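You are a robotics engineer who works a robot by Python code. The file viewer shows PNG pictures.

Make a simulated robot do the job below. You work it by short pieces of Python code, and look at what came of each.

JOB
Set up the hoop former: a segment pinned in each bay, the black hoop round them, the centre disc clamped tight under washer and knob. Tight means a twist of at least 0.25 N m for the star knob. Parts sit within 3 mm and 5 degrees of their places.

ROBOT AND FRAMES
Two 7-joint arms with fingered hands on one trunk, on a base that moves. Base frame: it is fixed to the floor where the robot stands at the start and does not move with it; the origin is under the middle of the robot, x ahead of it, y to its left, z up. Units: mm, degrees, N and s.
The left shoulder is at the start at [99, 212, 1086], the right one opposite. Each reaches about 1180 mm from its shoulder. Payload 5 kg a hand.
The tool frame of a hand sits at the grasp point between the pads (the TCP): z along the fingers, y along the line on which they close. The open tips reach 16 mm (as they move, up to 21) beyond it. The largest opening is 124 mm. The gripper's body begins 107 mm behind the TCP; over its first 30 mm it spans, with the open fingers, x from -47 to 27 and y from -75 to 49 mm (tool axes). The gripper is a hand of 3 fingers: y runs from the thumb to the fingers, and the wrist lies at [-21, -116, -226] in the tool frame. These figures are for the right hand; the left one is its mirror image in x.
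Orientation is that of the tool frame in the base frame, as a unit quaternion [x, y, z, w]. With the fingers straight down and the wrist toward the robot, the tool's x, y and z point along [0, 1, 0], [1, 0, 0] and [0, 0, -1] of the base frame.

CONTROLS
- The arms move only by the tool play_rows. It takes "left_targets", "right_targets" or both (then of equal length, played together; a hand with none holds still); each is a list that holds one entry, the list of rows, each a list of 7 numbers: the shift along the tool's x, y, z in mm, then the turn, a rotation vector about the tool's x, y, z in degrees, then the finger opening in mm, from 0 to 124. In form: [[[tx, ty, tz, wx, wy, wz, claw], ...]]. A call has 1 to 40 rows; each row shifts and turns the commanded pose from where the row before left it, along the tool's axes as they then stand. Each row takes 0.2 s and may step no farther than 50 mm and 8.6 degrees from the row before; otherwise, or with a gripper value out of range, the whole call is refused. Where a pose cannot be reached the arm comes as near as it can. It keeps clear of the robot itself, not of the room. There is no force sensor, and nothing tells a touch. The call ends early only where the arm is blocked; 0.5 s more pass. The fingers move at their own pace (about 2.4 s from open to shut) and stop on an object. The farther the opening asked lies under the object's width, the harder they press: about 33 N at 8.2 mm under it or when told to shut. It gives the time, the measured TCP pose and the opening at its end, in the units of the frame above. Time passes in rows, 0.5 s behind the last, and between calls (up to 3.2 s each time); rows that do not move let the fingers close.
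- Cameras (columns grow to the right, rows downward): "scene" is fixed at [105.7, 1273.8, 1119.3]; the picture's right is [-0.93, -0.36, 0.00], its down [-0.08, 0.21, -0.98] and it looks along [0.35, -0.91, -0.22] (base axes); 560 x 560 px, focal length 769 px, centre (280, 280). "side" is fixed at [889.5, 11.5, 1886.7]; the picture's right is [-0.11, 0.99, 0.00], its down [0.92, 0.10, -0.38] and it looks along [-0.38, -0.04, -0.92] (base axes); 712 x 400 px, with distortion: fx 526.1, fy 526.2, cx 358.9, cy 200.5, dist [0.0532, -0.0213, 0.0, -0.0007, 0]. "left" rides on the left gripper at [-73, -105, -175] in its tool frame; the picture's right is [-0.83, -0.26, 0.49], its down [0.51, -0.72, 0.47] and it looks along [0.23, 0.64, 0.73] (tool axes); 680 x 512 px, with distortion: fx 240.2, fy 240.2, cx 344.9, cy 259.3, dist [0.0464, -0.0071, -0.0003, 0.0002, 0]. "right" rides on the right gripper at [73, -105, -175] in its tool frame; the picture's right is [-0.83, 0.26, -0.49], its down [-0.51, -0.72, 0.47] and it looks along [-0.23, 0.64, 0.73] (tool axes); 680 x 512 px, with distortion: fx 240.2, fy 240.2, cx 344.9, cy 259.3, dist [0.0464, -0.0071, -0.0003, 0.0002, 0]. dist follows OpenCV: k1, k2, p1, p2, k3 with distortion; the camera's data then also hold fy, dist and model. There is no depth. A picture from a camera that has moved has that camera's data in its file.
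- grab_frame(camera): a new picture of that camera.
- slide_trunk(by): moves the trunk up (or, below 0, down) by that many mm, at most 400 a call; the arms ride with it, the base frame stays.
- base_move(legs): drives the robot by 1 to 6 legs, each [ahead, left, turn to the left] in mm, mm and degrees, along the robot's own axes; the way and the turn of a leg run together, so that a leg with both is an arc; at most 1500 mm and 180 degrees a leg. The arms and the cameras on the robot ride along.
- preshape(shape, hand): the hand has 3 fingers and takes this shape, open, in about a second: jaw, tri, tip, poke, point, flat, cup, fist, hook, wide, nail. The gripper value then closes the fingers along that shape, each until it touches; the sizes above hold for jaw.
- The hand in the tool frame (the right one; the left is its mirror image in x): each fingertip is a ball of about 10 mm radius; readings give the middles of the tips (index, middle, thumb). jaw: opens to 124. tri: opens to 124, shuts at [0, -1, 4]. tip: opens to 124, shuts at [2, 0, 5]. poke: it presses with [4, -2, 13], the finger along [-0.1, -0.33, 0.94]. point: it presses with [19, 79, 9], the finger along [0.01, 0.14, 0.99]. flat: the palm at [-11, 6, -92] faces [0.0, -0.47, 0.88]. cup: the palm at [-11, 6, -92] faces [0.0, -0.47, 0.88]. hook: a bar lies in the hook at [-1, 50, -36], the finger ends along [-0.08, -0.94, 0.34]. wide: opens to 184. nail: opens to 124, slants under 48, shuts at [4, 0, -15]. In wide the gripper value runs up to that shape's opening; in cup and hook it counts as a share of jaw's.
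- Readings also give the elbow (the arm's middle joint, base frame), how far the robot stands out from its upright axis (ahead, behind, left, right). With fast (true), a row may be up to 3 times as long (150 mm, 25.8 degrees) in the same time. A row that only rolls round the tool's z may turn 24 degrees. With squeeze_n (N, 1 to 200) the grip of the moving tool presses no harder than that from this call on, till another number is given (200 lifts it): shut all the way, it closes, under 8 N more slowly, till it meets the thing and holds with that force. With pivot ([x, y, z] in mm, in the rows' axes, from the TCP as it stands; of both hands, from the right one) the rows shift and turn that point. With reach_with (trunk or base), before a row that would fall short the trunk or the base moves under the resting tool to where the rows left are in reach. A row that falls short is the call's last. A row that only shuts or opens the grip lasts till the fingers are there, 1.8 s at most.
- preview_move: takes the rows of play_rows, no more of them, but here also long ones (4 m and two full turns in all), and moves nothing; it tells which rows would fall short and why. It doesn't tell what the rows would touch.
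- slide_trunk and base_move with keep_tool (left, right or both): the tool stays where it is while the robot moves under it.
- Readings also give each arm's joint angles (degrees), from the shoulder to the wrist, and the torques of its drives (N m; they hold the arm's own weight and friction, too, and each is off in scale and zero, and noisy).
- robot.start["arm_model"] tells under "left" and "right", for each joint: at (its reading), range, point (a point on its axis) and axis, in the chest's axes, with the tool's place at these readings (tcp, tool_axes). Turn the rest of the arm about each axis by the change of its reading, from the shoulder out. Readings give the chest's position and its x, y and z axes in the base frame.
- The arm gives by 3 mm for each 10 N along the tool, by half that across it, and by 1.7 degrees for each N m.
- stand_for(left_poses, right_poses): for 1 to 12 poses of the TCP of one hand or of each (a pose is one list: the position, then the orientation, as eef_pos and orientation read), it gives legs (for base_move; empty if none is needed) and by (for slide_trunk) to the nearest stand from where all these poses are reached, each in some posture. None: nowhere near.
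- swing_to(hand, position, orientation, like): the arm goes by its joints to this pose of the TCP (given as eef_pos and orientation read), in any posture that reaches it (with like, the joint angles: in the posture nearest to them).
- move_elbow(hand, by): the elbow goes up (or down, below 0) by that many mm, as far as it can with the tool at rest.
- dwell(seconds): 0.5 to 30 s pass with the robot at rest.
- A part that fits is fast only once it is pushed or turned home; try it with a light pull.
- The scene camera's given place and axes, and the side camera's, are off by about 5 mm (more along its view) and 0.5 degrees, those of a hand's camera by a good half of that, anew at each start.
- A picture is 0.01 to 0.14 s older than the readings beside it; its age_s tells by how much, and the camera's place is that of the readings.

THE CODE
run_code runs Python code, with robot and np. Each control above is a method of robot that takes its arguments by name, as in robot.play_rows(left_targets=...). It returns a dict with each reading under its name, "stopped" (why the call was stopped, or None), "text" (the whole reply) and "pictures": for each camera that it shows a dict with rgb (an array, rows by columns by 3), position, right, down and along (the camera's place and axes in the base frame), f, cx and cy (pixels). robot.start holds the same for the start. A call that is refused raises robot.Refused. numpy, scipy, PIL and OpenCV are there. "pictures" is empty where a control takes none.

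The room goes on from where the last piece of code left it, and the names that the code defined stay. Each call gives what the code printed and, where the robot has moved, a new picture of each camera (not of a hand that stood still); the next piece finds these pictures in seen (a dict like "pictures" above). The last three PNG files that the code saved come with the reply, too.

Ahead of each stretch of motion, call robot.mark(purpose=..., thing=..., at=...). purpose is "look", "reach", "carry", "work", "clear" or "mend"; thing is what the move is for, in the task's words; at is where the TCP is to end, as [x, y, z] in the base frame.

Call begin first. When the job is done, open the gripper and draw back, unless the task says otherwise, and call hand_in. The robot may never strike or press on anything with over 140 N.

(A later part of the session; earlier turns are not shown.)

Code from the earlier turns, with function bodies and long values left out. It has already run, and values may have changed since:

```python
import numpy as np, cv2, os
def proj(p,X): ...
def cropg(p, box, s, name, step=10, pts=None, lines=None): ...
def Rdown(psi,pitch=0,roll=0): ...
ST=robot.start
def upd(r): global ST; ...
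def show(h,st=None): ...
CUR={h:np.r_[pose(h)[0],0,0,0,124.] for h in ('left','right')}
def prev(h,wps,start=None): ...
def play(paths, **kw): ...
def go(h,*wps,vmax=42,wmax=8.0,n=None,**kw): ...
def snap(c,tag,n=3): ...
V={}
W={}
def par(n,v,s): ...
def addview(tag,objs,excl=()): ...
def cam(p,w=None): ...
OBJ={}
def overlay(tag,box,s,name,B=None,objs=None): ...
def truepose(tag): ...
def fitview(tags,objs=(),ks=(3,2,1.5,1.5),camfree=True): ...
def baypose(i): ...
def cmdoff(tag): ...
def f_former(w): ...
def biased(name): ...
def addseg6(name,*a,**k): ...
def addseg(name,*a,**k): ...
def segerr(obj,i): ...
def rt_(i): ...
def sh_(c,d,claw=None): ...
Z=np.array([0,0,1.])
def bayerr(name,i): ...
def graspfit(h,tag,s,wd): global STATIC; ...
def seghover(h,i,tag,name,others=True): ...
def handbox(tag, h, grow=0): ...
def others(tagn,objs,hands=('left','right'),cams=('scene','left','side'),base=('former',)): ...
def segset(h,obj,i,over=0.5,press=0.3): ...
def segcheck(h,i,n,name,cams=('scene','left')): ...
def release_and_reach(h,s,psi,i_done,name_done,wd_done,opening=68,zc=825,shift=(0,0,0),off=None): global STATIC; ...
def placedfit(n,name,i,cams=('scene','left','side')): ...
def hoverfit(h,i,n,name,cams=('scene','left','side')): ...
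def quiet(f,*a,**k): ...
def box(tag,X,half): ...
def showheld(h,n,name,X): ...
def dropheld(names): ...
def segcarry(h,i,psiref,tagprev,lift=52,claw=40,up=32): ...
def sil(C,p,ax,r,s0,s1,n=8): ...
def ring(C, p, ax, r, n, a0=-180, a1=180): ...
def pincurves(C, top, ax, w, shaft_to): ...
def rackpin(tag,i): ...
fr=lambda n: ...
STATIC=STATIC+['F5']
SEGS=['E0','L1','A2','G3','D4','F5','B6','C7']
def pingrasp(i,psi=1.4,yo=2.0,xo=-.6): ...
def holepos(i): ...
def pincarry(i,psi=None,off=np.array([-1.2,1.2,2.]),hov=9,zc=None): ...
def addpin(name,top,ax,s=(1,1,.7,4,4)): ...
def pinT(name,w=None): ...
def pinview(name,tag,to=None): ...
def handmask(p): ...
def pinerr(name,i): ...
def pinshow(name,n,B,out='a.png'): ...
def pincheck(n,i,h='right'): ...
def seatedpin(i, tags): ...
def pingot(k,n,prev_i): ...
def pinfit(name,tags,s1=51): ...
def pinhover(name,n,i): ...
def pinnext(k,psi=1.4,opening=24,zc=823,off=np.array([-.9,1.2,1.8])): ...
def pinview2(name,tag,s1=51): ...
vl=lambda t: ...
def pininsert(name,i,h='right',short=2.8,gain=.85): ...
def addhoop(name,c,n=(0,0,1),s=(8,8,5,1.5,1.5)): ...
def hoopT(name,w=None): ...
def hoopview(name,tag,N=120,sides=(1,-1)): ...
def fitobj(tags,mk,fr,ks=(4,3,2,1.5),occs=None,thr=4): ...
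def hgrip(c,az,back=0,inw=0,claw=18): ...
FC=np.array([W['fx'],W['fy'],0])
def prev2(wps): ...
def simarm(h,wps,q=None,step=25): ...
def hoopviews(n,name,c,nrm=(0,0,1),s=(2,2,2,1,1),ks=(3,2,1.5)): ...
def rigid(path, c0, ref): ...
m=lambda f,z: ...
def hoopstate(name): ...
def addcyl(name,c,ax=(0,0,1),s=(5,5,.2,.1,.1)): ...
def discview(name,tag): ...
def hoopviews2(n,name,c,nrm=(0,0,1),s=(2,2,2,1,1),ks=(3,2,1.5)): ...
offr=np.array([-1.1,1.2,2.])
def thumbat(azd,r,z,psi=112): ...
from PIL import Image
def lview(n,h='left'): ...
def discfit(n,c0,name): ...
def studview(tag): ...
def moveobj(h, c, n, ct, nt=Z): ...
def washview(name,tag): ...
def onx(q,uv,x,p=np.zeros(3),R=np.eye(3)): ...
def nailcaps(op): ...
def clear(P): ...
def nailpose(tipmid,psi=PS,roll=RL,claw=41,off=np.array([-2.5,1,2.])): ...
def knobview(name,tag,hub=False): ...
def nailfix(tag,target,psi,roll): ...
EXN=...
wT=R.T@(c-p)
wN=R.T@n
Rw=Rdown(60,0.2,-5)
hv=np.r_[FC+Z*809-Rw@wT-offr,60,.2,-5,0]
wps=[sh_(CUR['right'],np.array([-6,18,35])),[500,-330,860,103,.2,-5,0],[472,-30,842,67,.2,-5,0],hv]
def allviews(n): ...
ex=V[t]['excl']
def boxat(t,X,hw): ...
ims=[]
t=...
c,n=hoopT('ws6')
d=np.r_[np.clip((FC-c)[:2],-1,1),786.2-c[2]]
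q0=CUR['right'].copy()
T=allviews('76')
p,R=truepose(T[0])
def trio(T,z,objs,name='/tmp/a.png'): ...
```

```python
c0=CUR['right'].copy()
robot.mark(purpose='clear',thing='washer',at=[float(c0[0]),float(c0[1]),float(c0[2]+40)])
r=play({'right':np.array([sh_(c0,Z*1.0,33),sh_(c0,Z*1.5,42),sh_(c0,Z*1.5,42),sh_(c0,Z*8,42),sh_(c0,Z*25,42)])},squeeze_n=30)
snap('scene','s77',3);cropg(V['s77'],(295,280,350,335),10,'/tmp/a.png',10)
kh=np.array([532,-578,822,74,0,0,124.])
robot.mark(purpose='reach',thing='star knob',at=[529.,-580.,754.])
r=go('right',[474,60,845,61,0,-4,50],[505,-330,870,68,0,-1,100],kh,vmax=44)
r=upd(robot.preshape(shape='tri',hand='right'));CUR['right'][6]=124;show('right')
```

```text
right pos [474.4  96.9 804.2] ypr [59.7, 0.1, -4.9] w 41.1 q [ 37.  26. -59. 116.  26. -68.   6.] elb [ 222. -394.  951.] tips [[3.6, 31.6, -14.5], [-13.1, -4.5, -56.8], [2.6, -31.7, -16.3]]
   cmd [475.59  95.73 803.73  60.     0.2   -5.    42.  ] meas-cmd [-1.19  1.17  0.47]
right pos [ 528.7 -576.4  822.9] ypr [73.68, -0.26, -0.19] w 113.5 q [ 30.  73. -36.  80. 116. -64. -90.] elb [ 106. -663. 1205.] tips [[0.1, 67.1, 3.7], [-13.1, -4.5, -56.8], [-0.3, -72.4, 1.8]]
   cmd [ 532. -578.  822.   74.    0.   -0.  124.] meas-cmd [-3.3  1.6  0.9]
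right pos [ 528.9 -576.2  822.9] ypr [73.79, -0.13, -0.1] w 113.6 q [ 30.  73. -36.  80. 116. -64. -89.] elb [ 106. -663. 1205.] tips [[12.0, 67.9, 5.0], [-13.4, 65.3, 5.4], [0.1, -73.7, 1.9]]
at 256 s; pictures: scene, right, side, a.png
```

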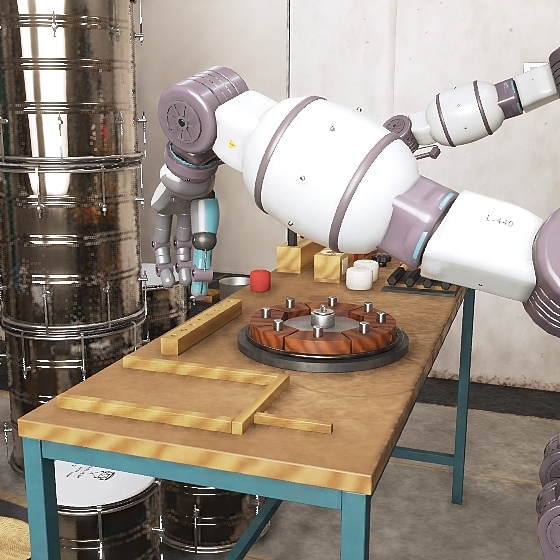

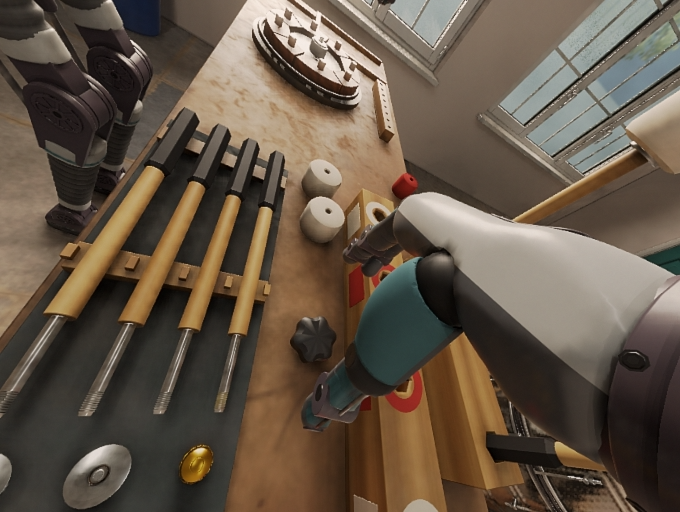

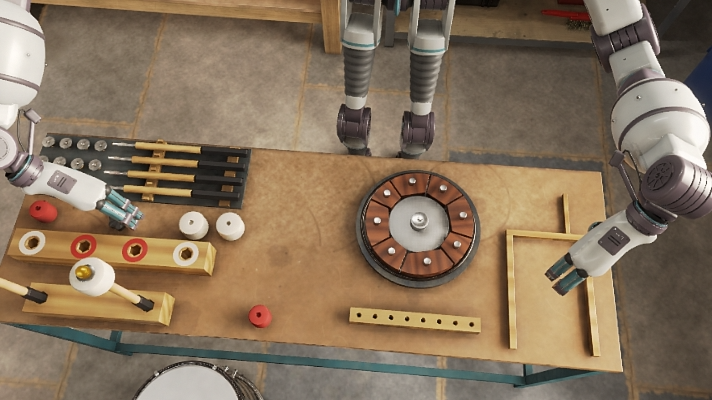

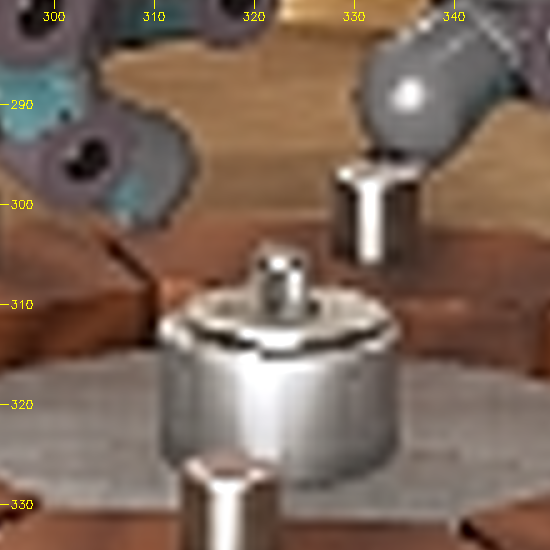

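```python
T=allviews('78')
addcyl('ws8',FC+Z*786.2,s=(2,2,1.5,1,1));addcyl('dk8',FC+Z*750.6,s=(1,1,1,.5,.5))
B=fitobj(T[1:],lambda t:discview('dk8',t),lambda k:k.startswith('dk8.'),ks=(2,1.5,1.2),occs=STATIC);c,n=hoopT('dk8');print('disc',c-FC,np.degrees(n[:2]))
B=fitobj(T[1:],lambda t:washview('ws8',t),lambda k:k.startswith('ws8.'),ks=(2,1.5,1.2));c,n=hoopT('ws8');print('washer',c-FC,np.degrees(n[:2]))
W['st.z']=799.5
ims=[]
for t,hw in ((T[1],28),(T[2],16),(T[3],16)):
    b=boxat(t,FC+Z*790,hw);ims.append((cropg(V[t],b,200/hw,None,10)[:399,:399],overlay(t,b,200/hw,None,objs=[washview('ws8',t),studview(t)])[:399,:399]))
Image.fromarray(np.vstack([np.hstack([i[k] for i in ims]) for k in (0,1)])).save('/tmp/a.png')
t=T[0];addcyl('kn1',[529.1,-580,W['zt']],s=(3,3,.05,.05,.05));par('kn1.t',14,8)
B=fitobj([t],lambda t:knobview('kn1',t),lambda k:k.startswith('kn1.'),ks=(3,2,1.5));print(hoopT('kn1')[0],W['kn1.t'])
overlay(t,(280,305,350,375),8,'/tmp/b.png',objs=[knobview('kn1',t)])
KN=hoopT('kn1')[0];o=cmdoff(t);ps=60+W['kn1.t']
qk=np.r_[KN+Z*20-Rdown(ps)@np.array([-.3,3.3,4.2])-o[:3]-Z*.4,ps,0,0,57];print(qk)
r=go('right',sh_(qk,Z*40,70),sh_(qk,Z*15,57),qk,n=10)
t=lview('79','right');quiet(fitview,[t]);print(cmdoff(t));p,R=truepose(t)
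V[t]['excl']=[np.array([(322,345),(335,330),(362,330),(365,285),(400,255),(460,250),(460,420),(322,400)],np.float32)]
addcyl('kn2',KN,s=(3,3,.05,.05,.05));par('kn2.t',W['kn1.t'],8)
B=fitobj([t],lambda t:knobview('kn2',t),lambda k:k.startswith('kn2.'),ks=(3,2,1.5));print(hoopT('kn2')[0],W['kn2.t'],R.T@(hoopT('kn2')[0]+Z*20-p))
overlay(t,(290,245,410,385),6,'/tmp/c.png',objs=[knobview('kn2',t)]);
```

```text
right off [-3.94  1.02  1.52 -0.21 -0.12 -0.03]
[('left78', 90, 0.21), ('scene78', 84, 0.26), ('side78', 111, 0.19)]
disc [  0.13  -0.01 750.68] [-0.13 -0.11]
[('left78', 48, 0.48), ('scene78', 46, 0.13), ('side78', 38, 0.38)]
washer [ -0.68  -0.51 786.89] [0.11 2.22]
[('right78', 87, 0.18)]
[ 529.23 -580.25  730.51] 13.668619184075048
[ 531.95 -584.35  752.8    73.67    0.      0.     57.  ]
right pos [ 529.8 -584.4  753.5] ypr [73.68, -0.13, -0.1] w 57.4 q [ 30.  66. -36.  72. 113. -64. -95.] elb [ 118. -642. 1159.] tips [[11.7, 38.5, 5.2], [-11.3, 37.8, 4.0], [-0.3, -38.7, 2.9]]
   cmd [ 531.95 -584.35  752.8    73.67    0.      0.     57.  ] meas-cmd [-2.15 -0.05  0.7 ]
[-2.89 -0.22  2.09  0.08 -0.16 -0.04]
[('right79', 30, 0.11)]
[ 529.32 -579.91  730.51] 13.873383180872272 [1.05 4.53 4.38]
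at 264 s; pictures: scene, right, side, a.png, b.png, c.png
```

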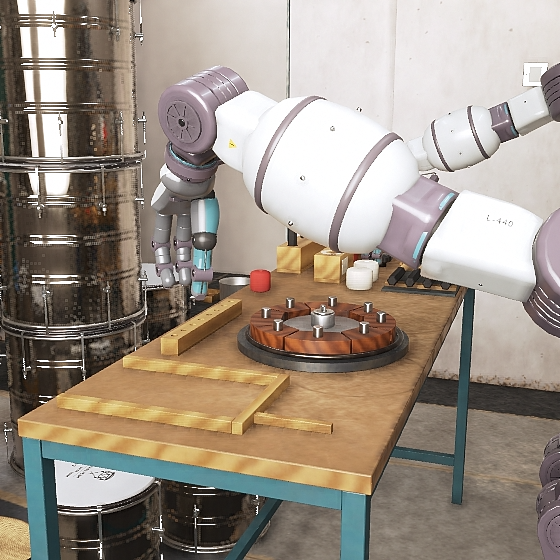

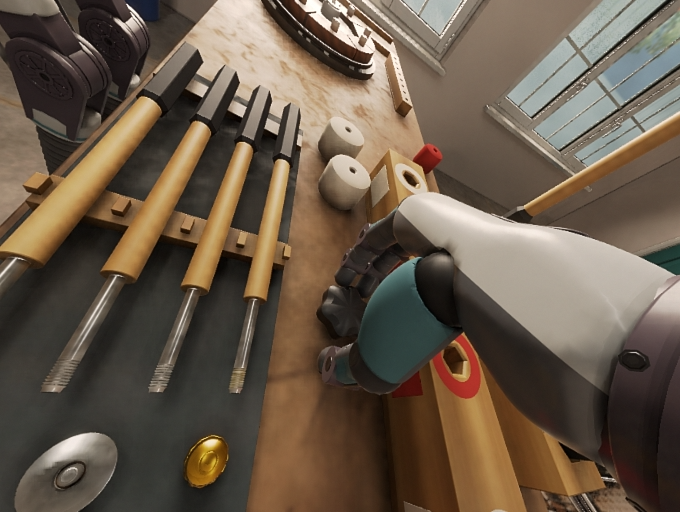

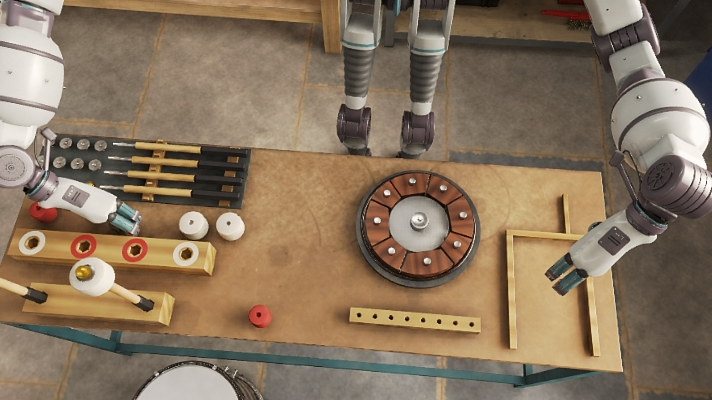

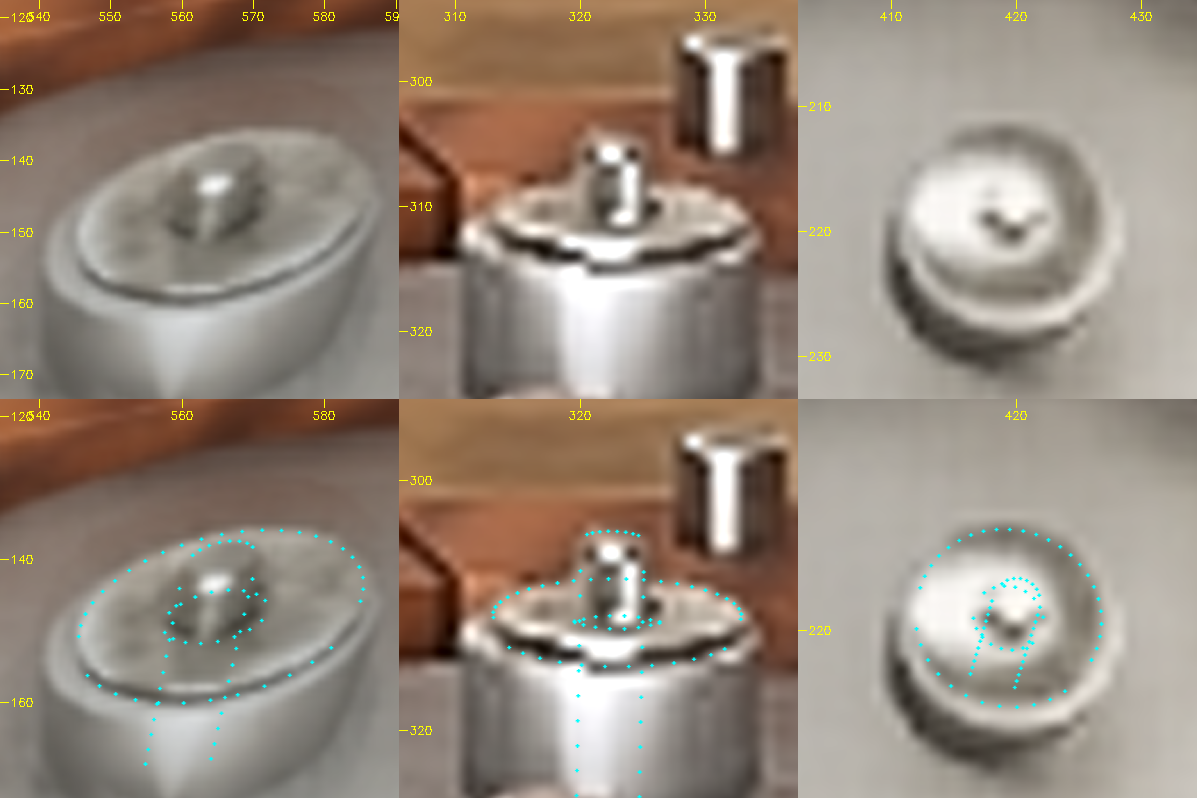

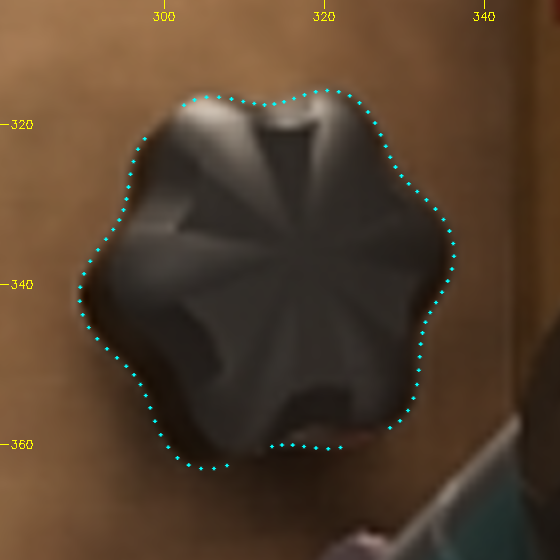

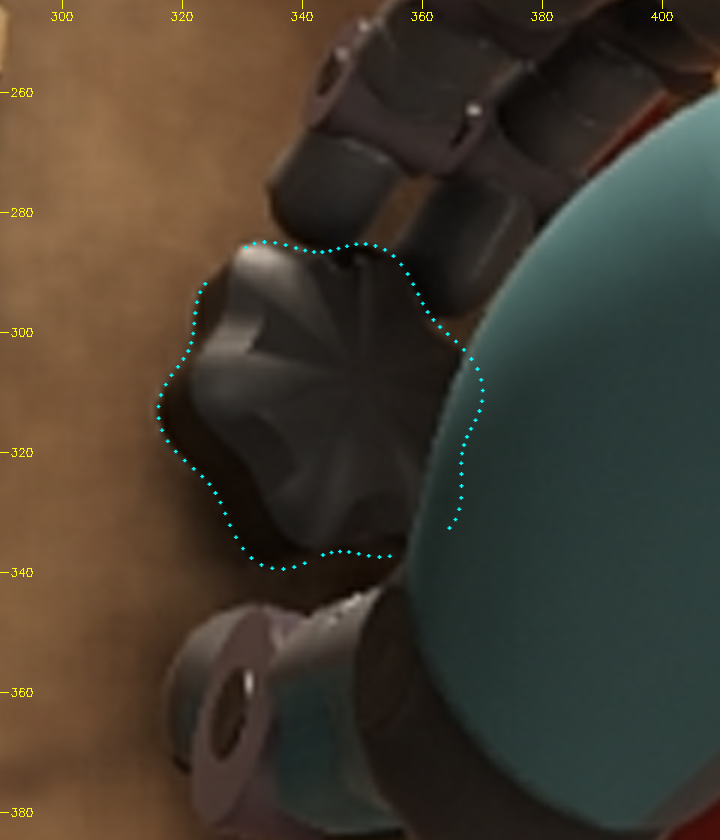

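```python
Rk=Rdown(*CUR['right'][3:6]);q=sh_(CUR['right'],Rk@np.array([.9,1.3,0]))
r=play({'right':np.array([sh_(q,0,53),sh_(q,0,48),sh_(q,0,20)])},squeeze_n=30)
t=lview('80','right');quiet(fitview,[t]);print(cmdoff(t));p,R=truepose(t)
EXK=[np.array([(319,350),(330,335),(356,332),(362,295),(400,255),(460,250),(460,420),(319,400)],np.float32)]
V[t]['excl']=EXK
addcyl('kn3',KN,s=(3,3,.5,1,1));par('kn3.t',W['kn1.t'],8)
B=fitobj([t],lambda t:knobview('kn3',t),lambda k:k.startswith('kn3.'),ks=(3,2,1.5));c,n=hoopT('kn3');kT=R.T@(c-p);kN=R.T@n;print(c,np.degrees(n[:2]),W['kn3.t'],kT,kN)
overlay(t,(290,245,410,385),6,'/tmp/c.png',objs=[knobview('kn3',t)]);
```

```text
right pos [ 529.8 -582.4  754.1] ypr [73.68, -0.13, -0.1] w 39.6 q [ 30.  67. -36.  72. 113. -64. -94.] elb [ 115. -644. 1161.] tips [[11.6, 30.2, 4.4], [-13.5, 30.1, 3.5], [-0.1, -27.3, 2.5]]
   cmd [ 531.46 -582.85  752.8    73.67    0.      0.     20.  ] meas-cmd [-1.66  0.45  1.3 ]
[-3.08  0.37  1.11  0.11 -0.14  0.02]
[('right80', 24, 0.14)]
[ 530.01 -579.34  730.52] [0.04 0.13] 13.91851667990693 [-0.7   3.42 23.4 ] [ 0.  0. -1.]
at 266 s; pictures: scene, right, side, c.png
```

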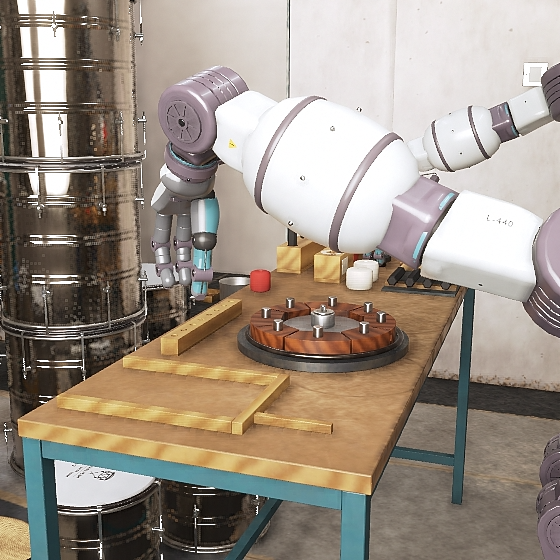

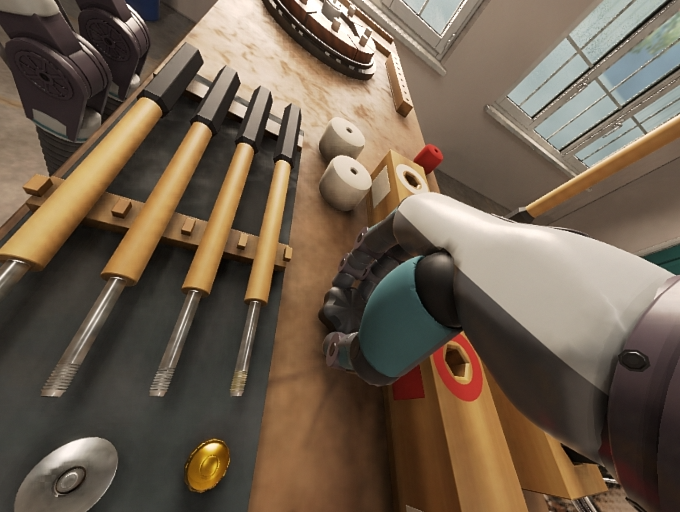

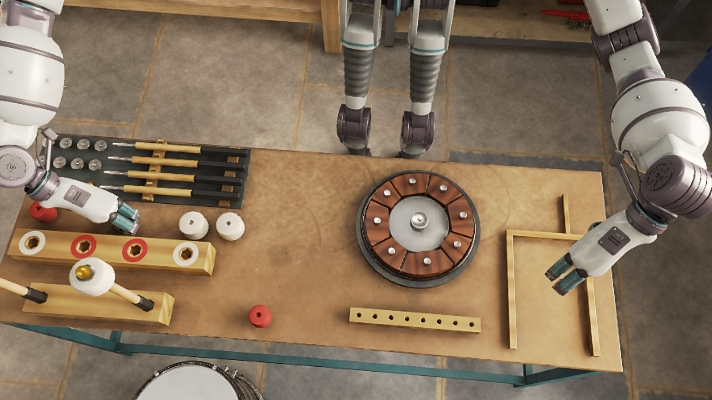

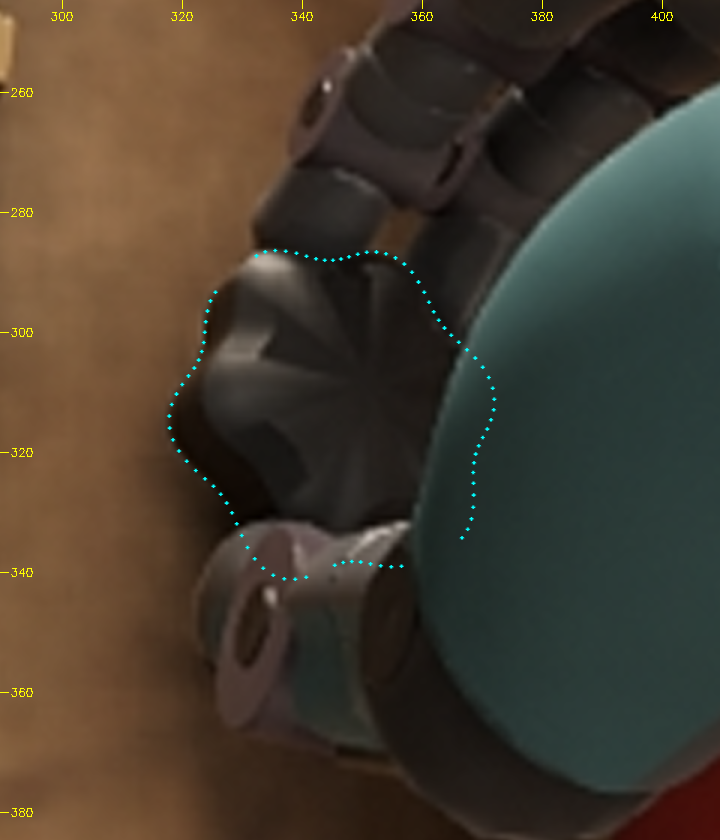

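```python
def kpose(psi,zb,claw=20,off=None,k=None):
    off=offr if off is None else off;k=kT if k is None else k
    return np.r_[FC+Z*zb-Rdown(psi)@k-off,psi,0,0,claw]
c0=CUR['right'].copy()
for p0 in (150,180,195):
    wps=[sh_(c0,np.array([-2,3,45])),[505,-350,880,74+(p0-74)*.3,0,0,20],[474,-20,860,p0-12,0,0,20],kpose(p0,808)]+[kpose(a,797) for a in np.linspace(p0,-75,10)]
    print(p0,prev('right',wps)['text'])
for o,w in zip(simarm('right',np.array(wps)),wps): print(round(w[3]),o)
```

```text
150 every row is in reach
right fingertips at the last pose, as now bent (base frame): [[489.0, 77.0, 815.0], [465.0, 70.0, 816.0], [463.0, 129.0, 817.0]]
180 every row is in reach
right fingertips at the last pose, as now bent (base frame): [[490.0, 77.0, 815.0], [465.0, 70.0, 816.0], [463.0, 129.0, 817.0]]
195 every row is in reach
right fingertips at the last pose, as now bent (base frame): [[490.0, 77.0, 815.0], [465.0, 70.0, 816.0], [463.0, 129.0, 817.0]]
74 (True, array([ 30.,  70., -35.,  77., 114., -65., -91.]), array([ 108., -655., 1188.]), array([ 517., -697., 1023.]))
110 (True, array([ 42.,  64., -42., 102., 102., -81., -87.]), array([ 163., -630., 1159.]), array([ 565., -451., 1105.]))
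183 (True, array([  61.,   24.,  -67.,   98.,   87., -112., -110.]), array([ 369., -377., 1057.]), array([ 588.,    7., 1085.]))
195 (True, array([  63.,    9.,  -74.,   86.,   82., -113., -118.]), array([ 400., -255., 1051.]), array([ 581.,  149., 1055.]))
195 (True, array([  63.,    9.,  -75.,   85.,   81., -113., -119.]), array([ 398., -254., 1048.]), array([ 581.,  149., 1044.]))
165 (True, array([  57.,   14.,  -66.,   89.,   82., -102.,  -96.]), array([ 367., -294., 1021.]), array([ 591.,   88., 1044.]))
135 (True, array([ 51.,  19., -59.,  96.,  77., -90., -73.]), array([ 323., -336.,  994.]), array([ 570.,   29., 1044.]))
105 (True, array([ 43.,  23., -54., 106.,  65., -78., -47.]), array([ 271., -369.,  969.]), array([ 522.,  -11., 1044.]))
75 (True, array([ 34.,  23., -50., 114.,  43., -72., -18.]), array([ 212., -374.,  939.]), array([ 460.,  -22., 1044.]))
45 (True, array([ 25.,  18., -46., 119.,  17., -76.,   9.]), array([ 147., -335.,  904.]), array([ 401.,   -1., 1044.]))
15 (True, array([ 18.,   9., -45., 120., -10., -85.,  31.]), array([  89., -260.,  879.]), array([ 361.,   48., 1044.]))
-15 (True, array([ 13.,  -2., -44., 116., -32., -95.,  50.]), array([  54., -173.,  874.]), array([ 350.,  109., 1044.]))
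-45 (True, array([  12.,  -12.,  -41.,  108.,  -49., -105.,   68.]), array([ 45., -88., 889.]), array([ 372.,  168., 1044.]))
-75 (False, array([  13.,  -22.,  -35.,  100.,  -60., -114.,   88.]), array([ 53.,  -9., 918.]), array([ 418.,  207., 1043.]))
at 266 s; pictures: scene, side
```

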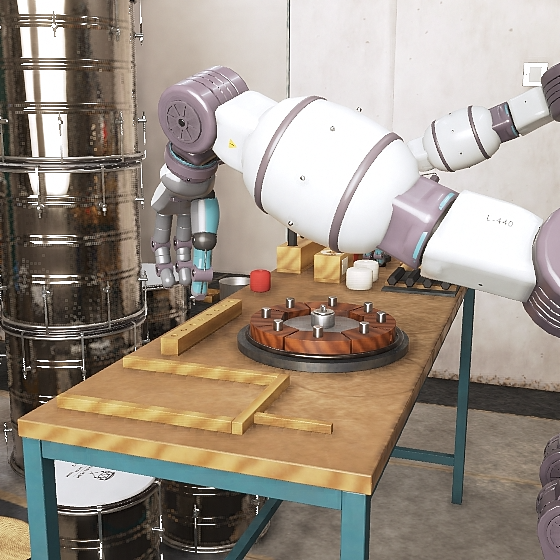

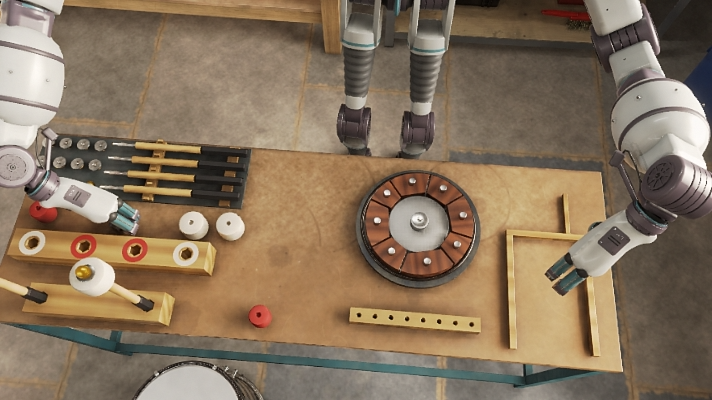

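```python
hv=kpose(188,807)
robot.mark(purpose='carry',thing='star knob',at=[float(x) for x in kpose(188,798)[:3]])
r=go('right',sh_(c0,np.array([-3,3,42])),[505,-380,872,102,0,0,20],[476,-30,858,172,0,0,20],hv,vmax=38,wmax=8)
T=allviews('81');t=T[0];p,R=truepose(t);print('by hand',p+R@kT-FC,np.degrees((R@kN)[:2]))
ex=V[t]['excl'];V[t]['excl']=ex+EXK
addcyl('kn4',p+R@kT,R@kN,s=(1,1,1,2,2));par('kn4.t',8,8)
B=fitobj([t],lambda t:knobview('kn4',t),lambda k:k.startswith('kn4.'),ks=(3,2,1.5));c,n=hoopT('kn4');print(c-FC,np.degrees(n[:2]),W['kn4.t'],R.T@(c-p));V[t]['excl']=ex
trio(T,808,lambda t:[knobview('kn4',t),studview(t)])
```

```text
right pos [473.4 101.1 829.7] ypr [-172.05, -0.31, -0.18] w 38.2 q [  72.   12.  -85.   86.   93. -101. -112.] elb [ 434. -276. 1103.] tips [[13.2, 30.0, 5.3], [-13.5, 30.1, 3.5], [-0.1, -27.3, 2.5]]
   cmd [474.34  98.18 828.4  188.     0.     0.    20.  ] meas-cmd [-0.94  2.92  1.3 ]
right off [-0.41  2.11  1.93  0.01 -0.39 -0.08]
by hand [  0.53   0.92 806.96] [ 0.13 -0.08]
[]
[  0.53   0.92 806.96] [ 0.13 -0.08] 8.0 [-0.7   3.42 23.4 ]
at 270 s; pictures: scene, right, side, a.png
```

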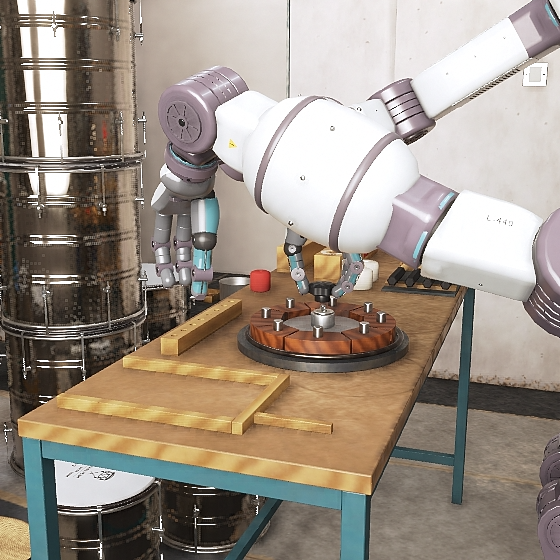

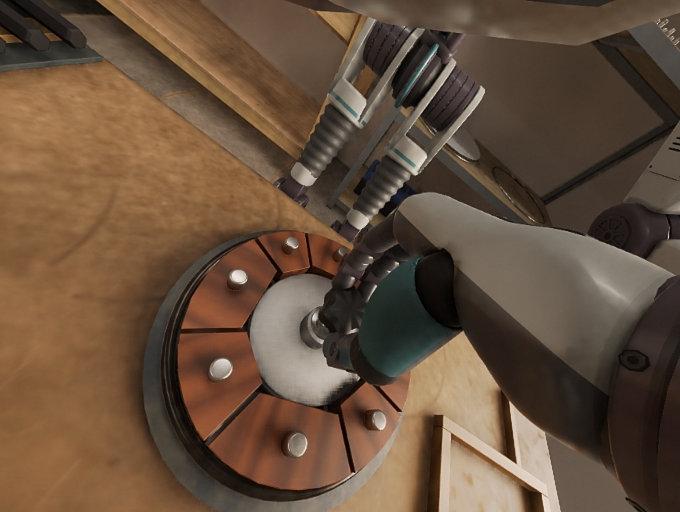

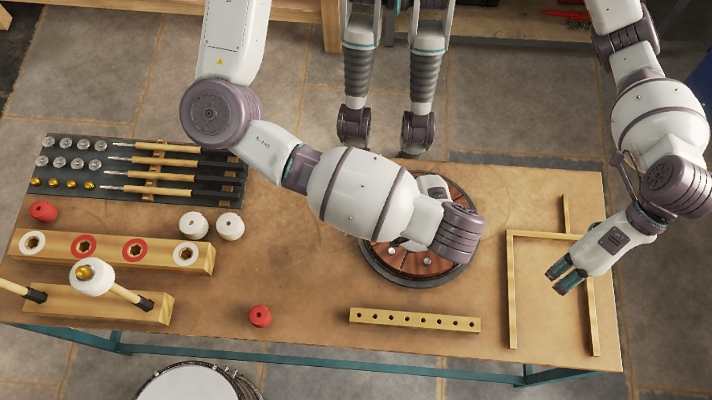

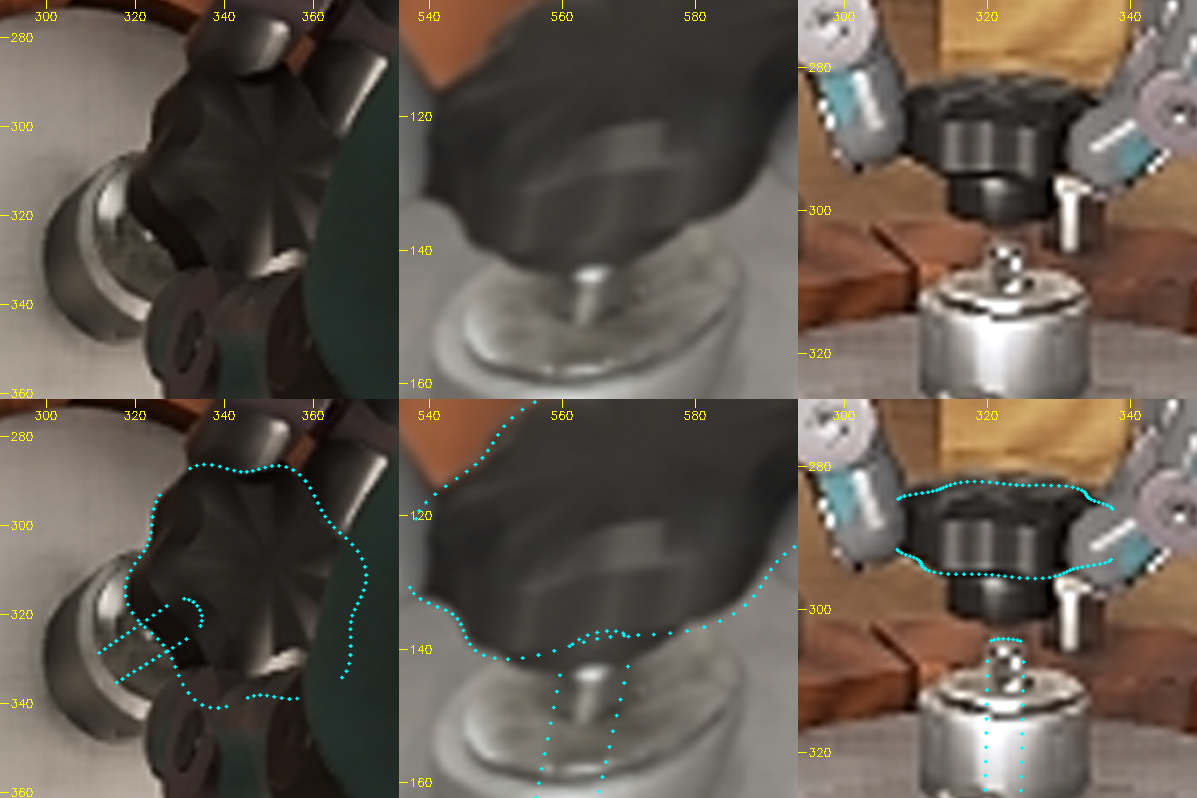

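```python
def hubview(name,tag):
    nm=f'{name}h@{tag}';C=cam(tag)['position']
    def f(w):
        c,n=hoopT(name,w);return [ring(C,c,n,w['hubR'],14,105,255)]+sil(C,c,n,w['hubR'],1.5,7,5)
    OBJ[nm]=dict(f=f,occ=lambda w:[],names=[f'{name}.{i}' for i in range(5)]+['hubR']);return nm
par('hubR',12,1)
def knobfit(T,name,c0,n0,t0,s=(1,1,1,1.5,1.5)):
    sv={t:V[t]['excl'] for t in T};V[T[0]]['excl']=EXK;V[T[1]]['excl']=[];V[T[2]]['excl']=[]
    addcyl(name,c0,n0,s=s);par(name+'.t',t0,6)
    for i in range(5):W[f'{name}.{i}']=0
    W[name+'.t']=t0
    mk=lambda t:[knobview(name,t)] if 'right' in t else [hubview(name,t)] if 'scene' in t else [knobview(name,t)]
    B=fitobj([T[0],T[2]],mk,lambda k:k.startswith(name+'.') or k=='hubR',ks=(2.5,1.5,1.2))
    for t in T:V[t]['excl']=sv[t]
    c,n=hoopT(name);p,R=truepose(T[0]);print('knob base-FC',c-FC,'tilt',np.degrees(n[:2]),'yaw',W[name+'.t'],'in tool',R.T@(c-p),'hubR',W['hubR']);return c,n
V[T[0]]['excl']=EXK+[np.array([(330,285),(360,262),(460,200),(680,260),(680,512),(560,512),(460,340),(400,400),(350,380)],np.float32)];fitview([T[0]]);print(cmdoff(T[0]))
p,R=truepose(T[0]);print('by hand',p+R@kT-FC)
c,n=knobfit(T,'kn4',p+R@kT,R@kN,8)
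trio(T,808,lambda t:[knobview('kn4',t),hubview('kn4',t),studview(t)])
```

```text
right81 [('former', 75, 0.11), ('table', 21, 0.21), ('D4', 69, 0.21), ('G3', 38, 0.31), ('E0', 37, 0.3), ('B6', 58, 0.19), ('C7', 63, 0.29), ('F5', 74, 0.24)]
[-0.45  2.08  1.79  0.02 -0.35 -0.1 ]
by hand [  0.5    0.9  806.81]
[('right81', 23, 0.16), ('scene81', 24, 0.16)]
knob base-FC [  0.84   0.92 807.15] tilt [ 0.09 -0.21] yaw 7.900760717828293 in tool [-0.67  3.08 23.06] hubR 12.54699530550458
at 270 s; pictures: a.png
```

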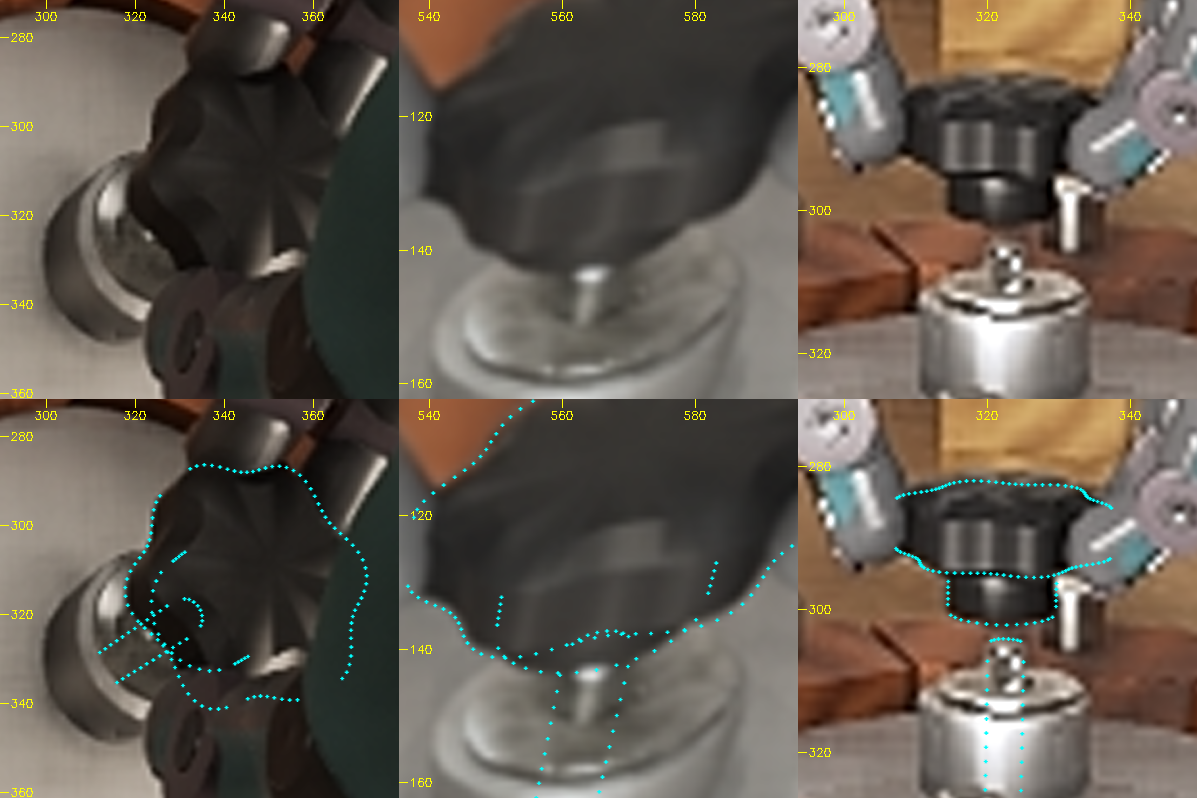

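```python
kT=np.array([-.68,3.2,23.2])
q0=CUR['right'].copy()
r=go('right',sh_(q0,np.array([-.75,-.9,-5])),sh_(q0,np.array([-.75,-.9,-10])),n=5)
EXR=[np.array([(330,285),(360,245),(400,190),(460,200),(680,260),(680,512),(560,512),(460,340),(400,400),(350,380)],np.float32)]
def kviews(n):
    t='right'+n;snap('right',t,5);addview(t,STATIC);V[t]['excl']=EXK+EXR
    tl='left'+n;snap('left',tl,5);addview(tl,STATIC);V[tl]['excl']=handbox(tl,'right')
    tg=others(n,SEGS,cams=('scene','side'));quiet(fitview,[t,tl]+tg);p,R=truepose(t);print('right off',cmdoff(t),'knob base by hand',p+R@kT-FC);return [t,tl]+tg
T=kviews('82');p,R=truepose(T[0])
c,n=knobfit(T,'kn5',p+R@kT,R@kN,8)
trio(T,803,lambda t:[knobview('kn5',t),hubview('kn5',t),studview(t)])
```

```text
right pos [473.1  99.  820.5] ypr [-172.13, -0.23, -0.26] w 38.2 q [  71.   12.  -85.   85.   93. -100. -113.] elb [ 430. -276. 1102.] tips [[11.2, 29.7, 5.0], [-13.5, 30.1, 3.5], [-0.1, -27.3, 2.5]]
   cmd [473.59  97.28 818.4  188.     0.     0.    20.  ] meas-cmd [-0.49  1.72  2.1 ]
right off [-0.5   1.36  2.65 -0.11 -0.25 -0.2 ] knob base by hand [ -0.04  -0.66 797.87]
[('right82', 23, 0.09), ('scene82', 23, 0.15)]
knob base-FC [  0.29  -0.24 798.2 ] tilt [-0.23  0.33] yaw 8.80860240896853 in tool [-1.05  2.82 22.88] hubR 13.065693473023908
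at 272 s; pictures: scene, right, side, a.png
```

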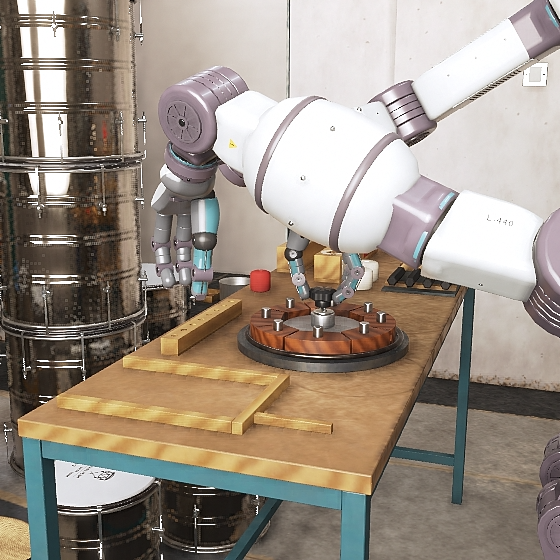

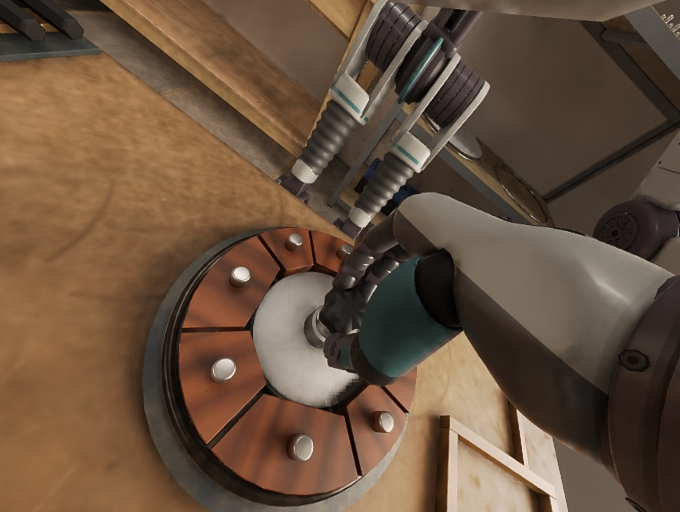

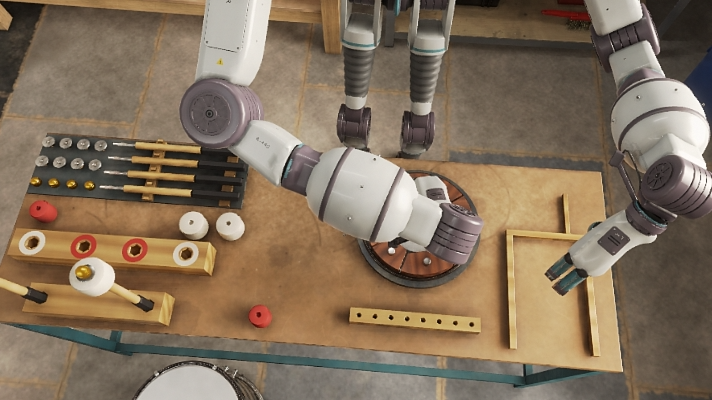

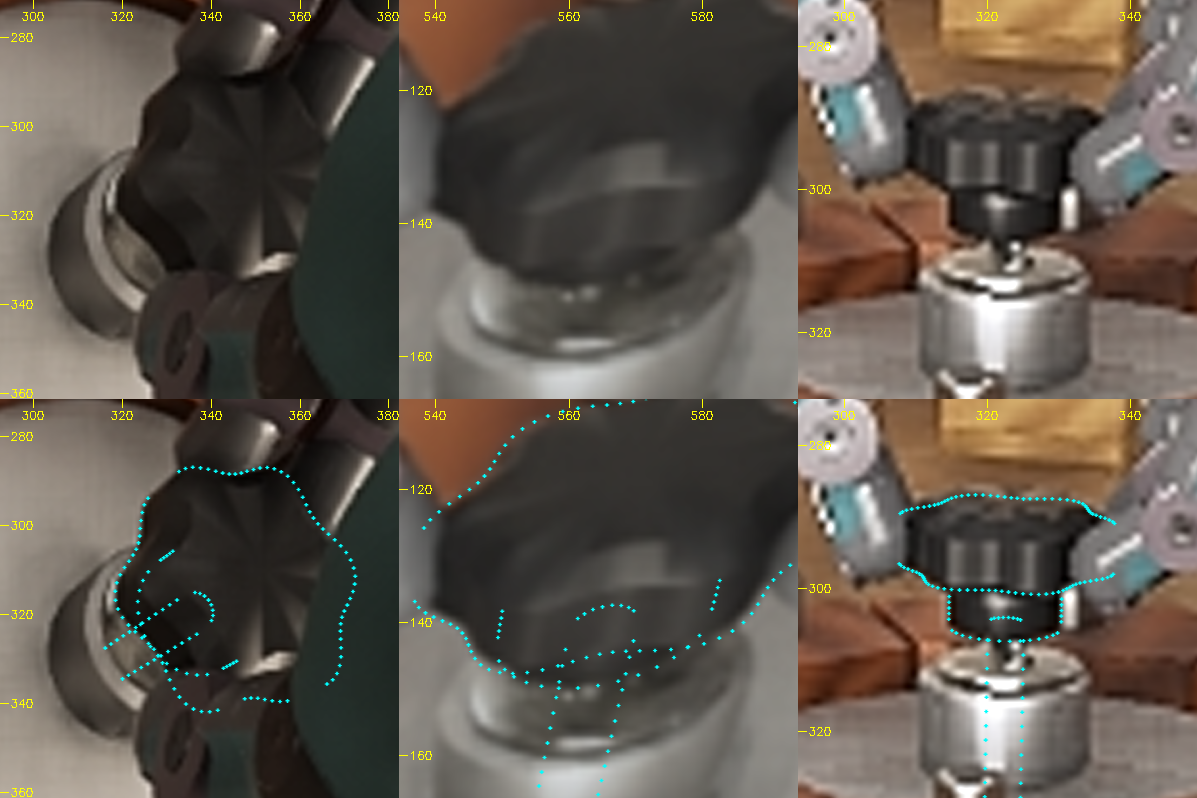

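```python
robot.mark(purpose='work',thing='star knob',at=[float(x) for x in kpose(188,796)[:3]])
r=go('right',sh_(CUR['right'],np.array([-.1,.2,-2])),n=2)
T=kviews('83');p,R=truepose(T[0])
c,n=knobfit(T,'kn5',p+R@kT,R@kN,8)
print(ST['right_joint torques'] if 'right_joint torques' in ST else [k for k in ST if k.startswith('right')])
```

```text
right pos [473.2  98.5 819.1] ypr [-172.13, -0.31, -0.18] w 38.3 q [  71.   12.  -85.   85.   93. -100. -113.] elb [ 430. -276. 1100.] tips [[12.2, 28.7, 4.9], [-13.5, 30.1, 3.5], [-0.1, -27.3, 2.5]]
   cmd [473.49  97.48 816.4  188.     0.     0.    20.  ] meas-cmd [-0.29  1.02  2.7 ]
right off [-0.82  1.2   2.58 -0.11 -0.34 -0.23] knob base by hand [ -0.49  -0.61 795.8 ]
[('right83', 23, 0.08), ('scene83', 23, 0.13)]
knob base-FC [ -0.09   0.06 795.97] tilt [-0.49  0.25] yaw 8.482103837907216 in tool [-1.29  2.71 23.04] hubR 13.079095818541667
[39.47, -5.11, 14.97, 8.74, 0.74, -1.08, 0.27]
at 272 s; pictures: scene, side
```

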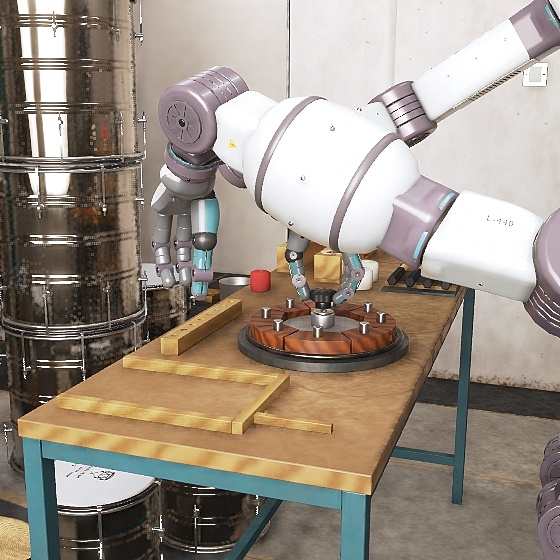

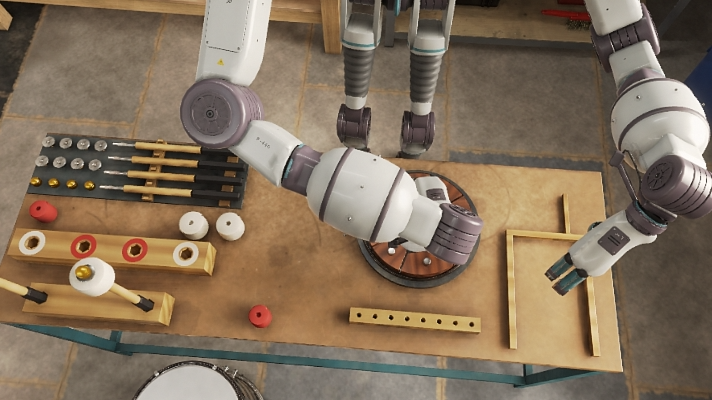

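```python
r=go('right',sh_(CUR['right'],np.array([0,0,-3])),n=2)
T=kviews('84');p,R=truepose(T[0])
c,n=knobfit(T,'kn5',p+R@kT,R@kN,8)
print(ST['right_joint torques'] if 'right_joint torques' in ST else [k for k in ST if k.startswith('right')])
trio(T,800,lambda t:[knobview('kn5',t),hubview('kn5',t)])
```

```text
right pos [473.2  98.5 818.8] ypr [-172.13, -0.31, -0.18] w 38.3 q [  71.   12.  -85.   85.   93. -100. -113.] elb [ 431. -274. 1100.] tips [[11.9, 28.8, 4.2], [-13.5, 30.1, 3.5], [-1.3, -26.7, 2.8]]
   cmd [473.49  97.48 813.4  188.     0.     0.    20.  ] meas-cmd [-0.29  1.02  5.4 ]
right off [-0.87  1.16  5.22 -0.1  -0.34 -0.27] knob base by hand [ -0.55  -0.63 795.44]
[('right84', 24, 0.11), ('scene84', 23, 0.12)]
knob base-FC [ -0.06  -0.04 795.85] tilt [-0.48 -0.02] yaw 7.19707903653681 in tool [-1.2   2.63 22.8 ] hubR 13.085288106772103
[36.06, -3.01, 12.71, 7.52, 0.05, -0.74, 0.21]
at 273 s; pictures: scene, side, a.png
```

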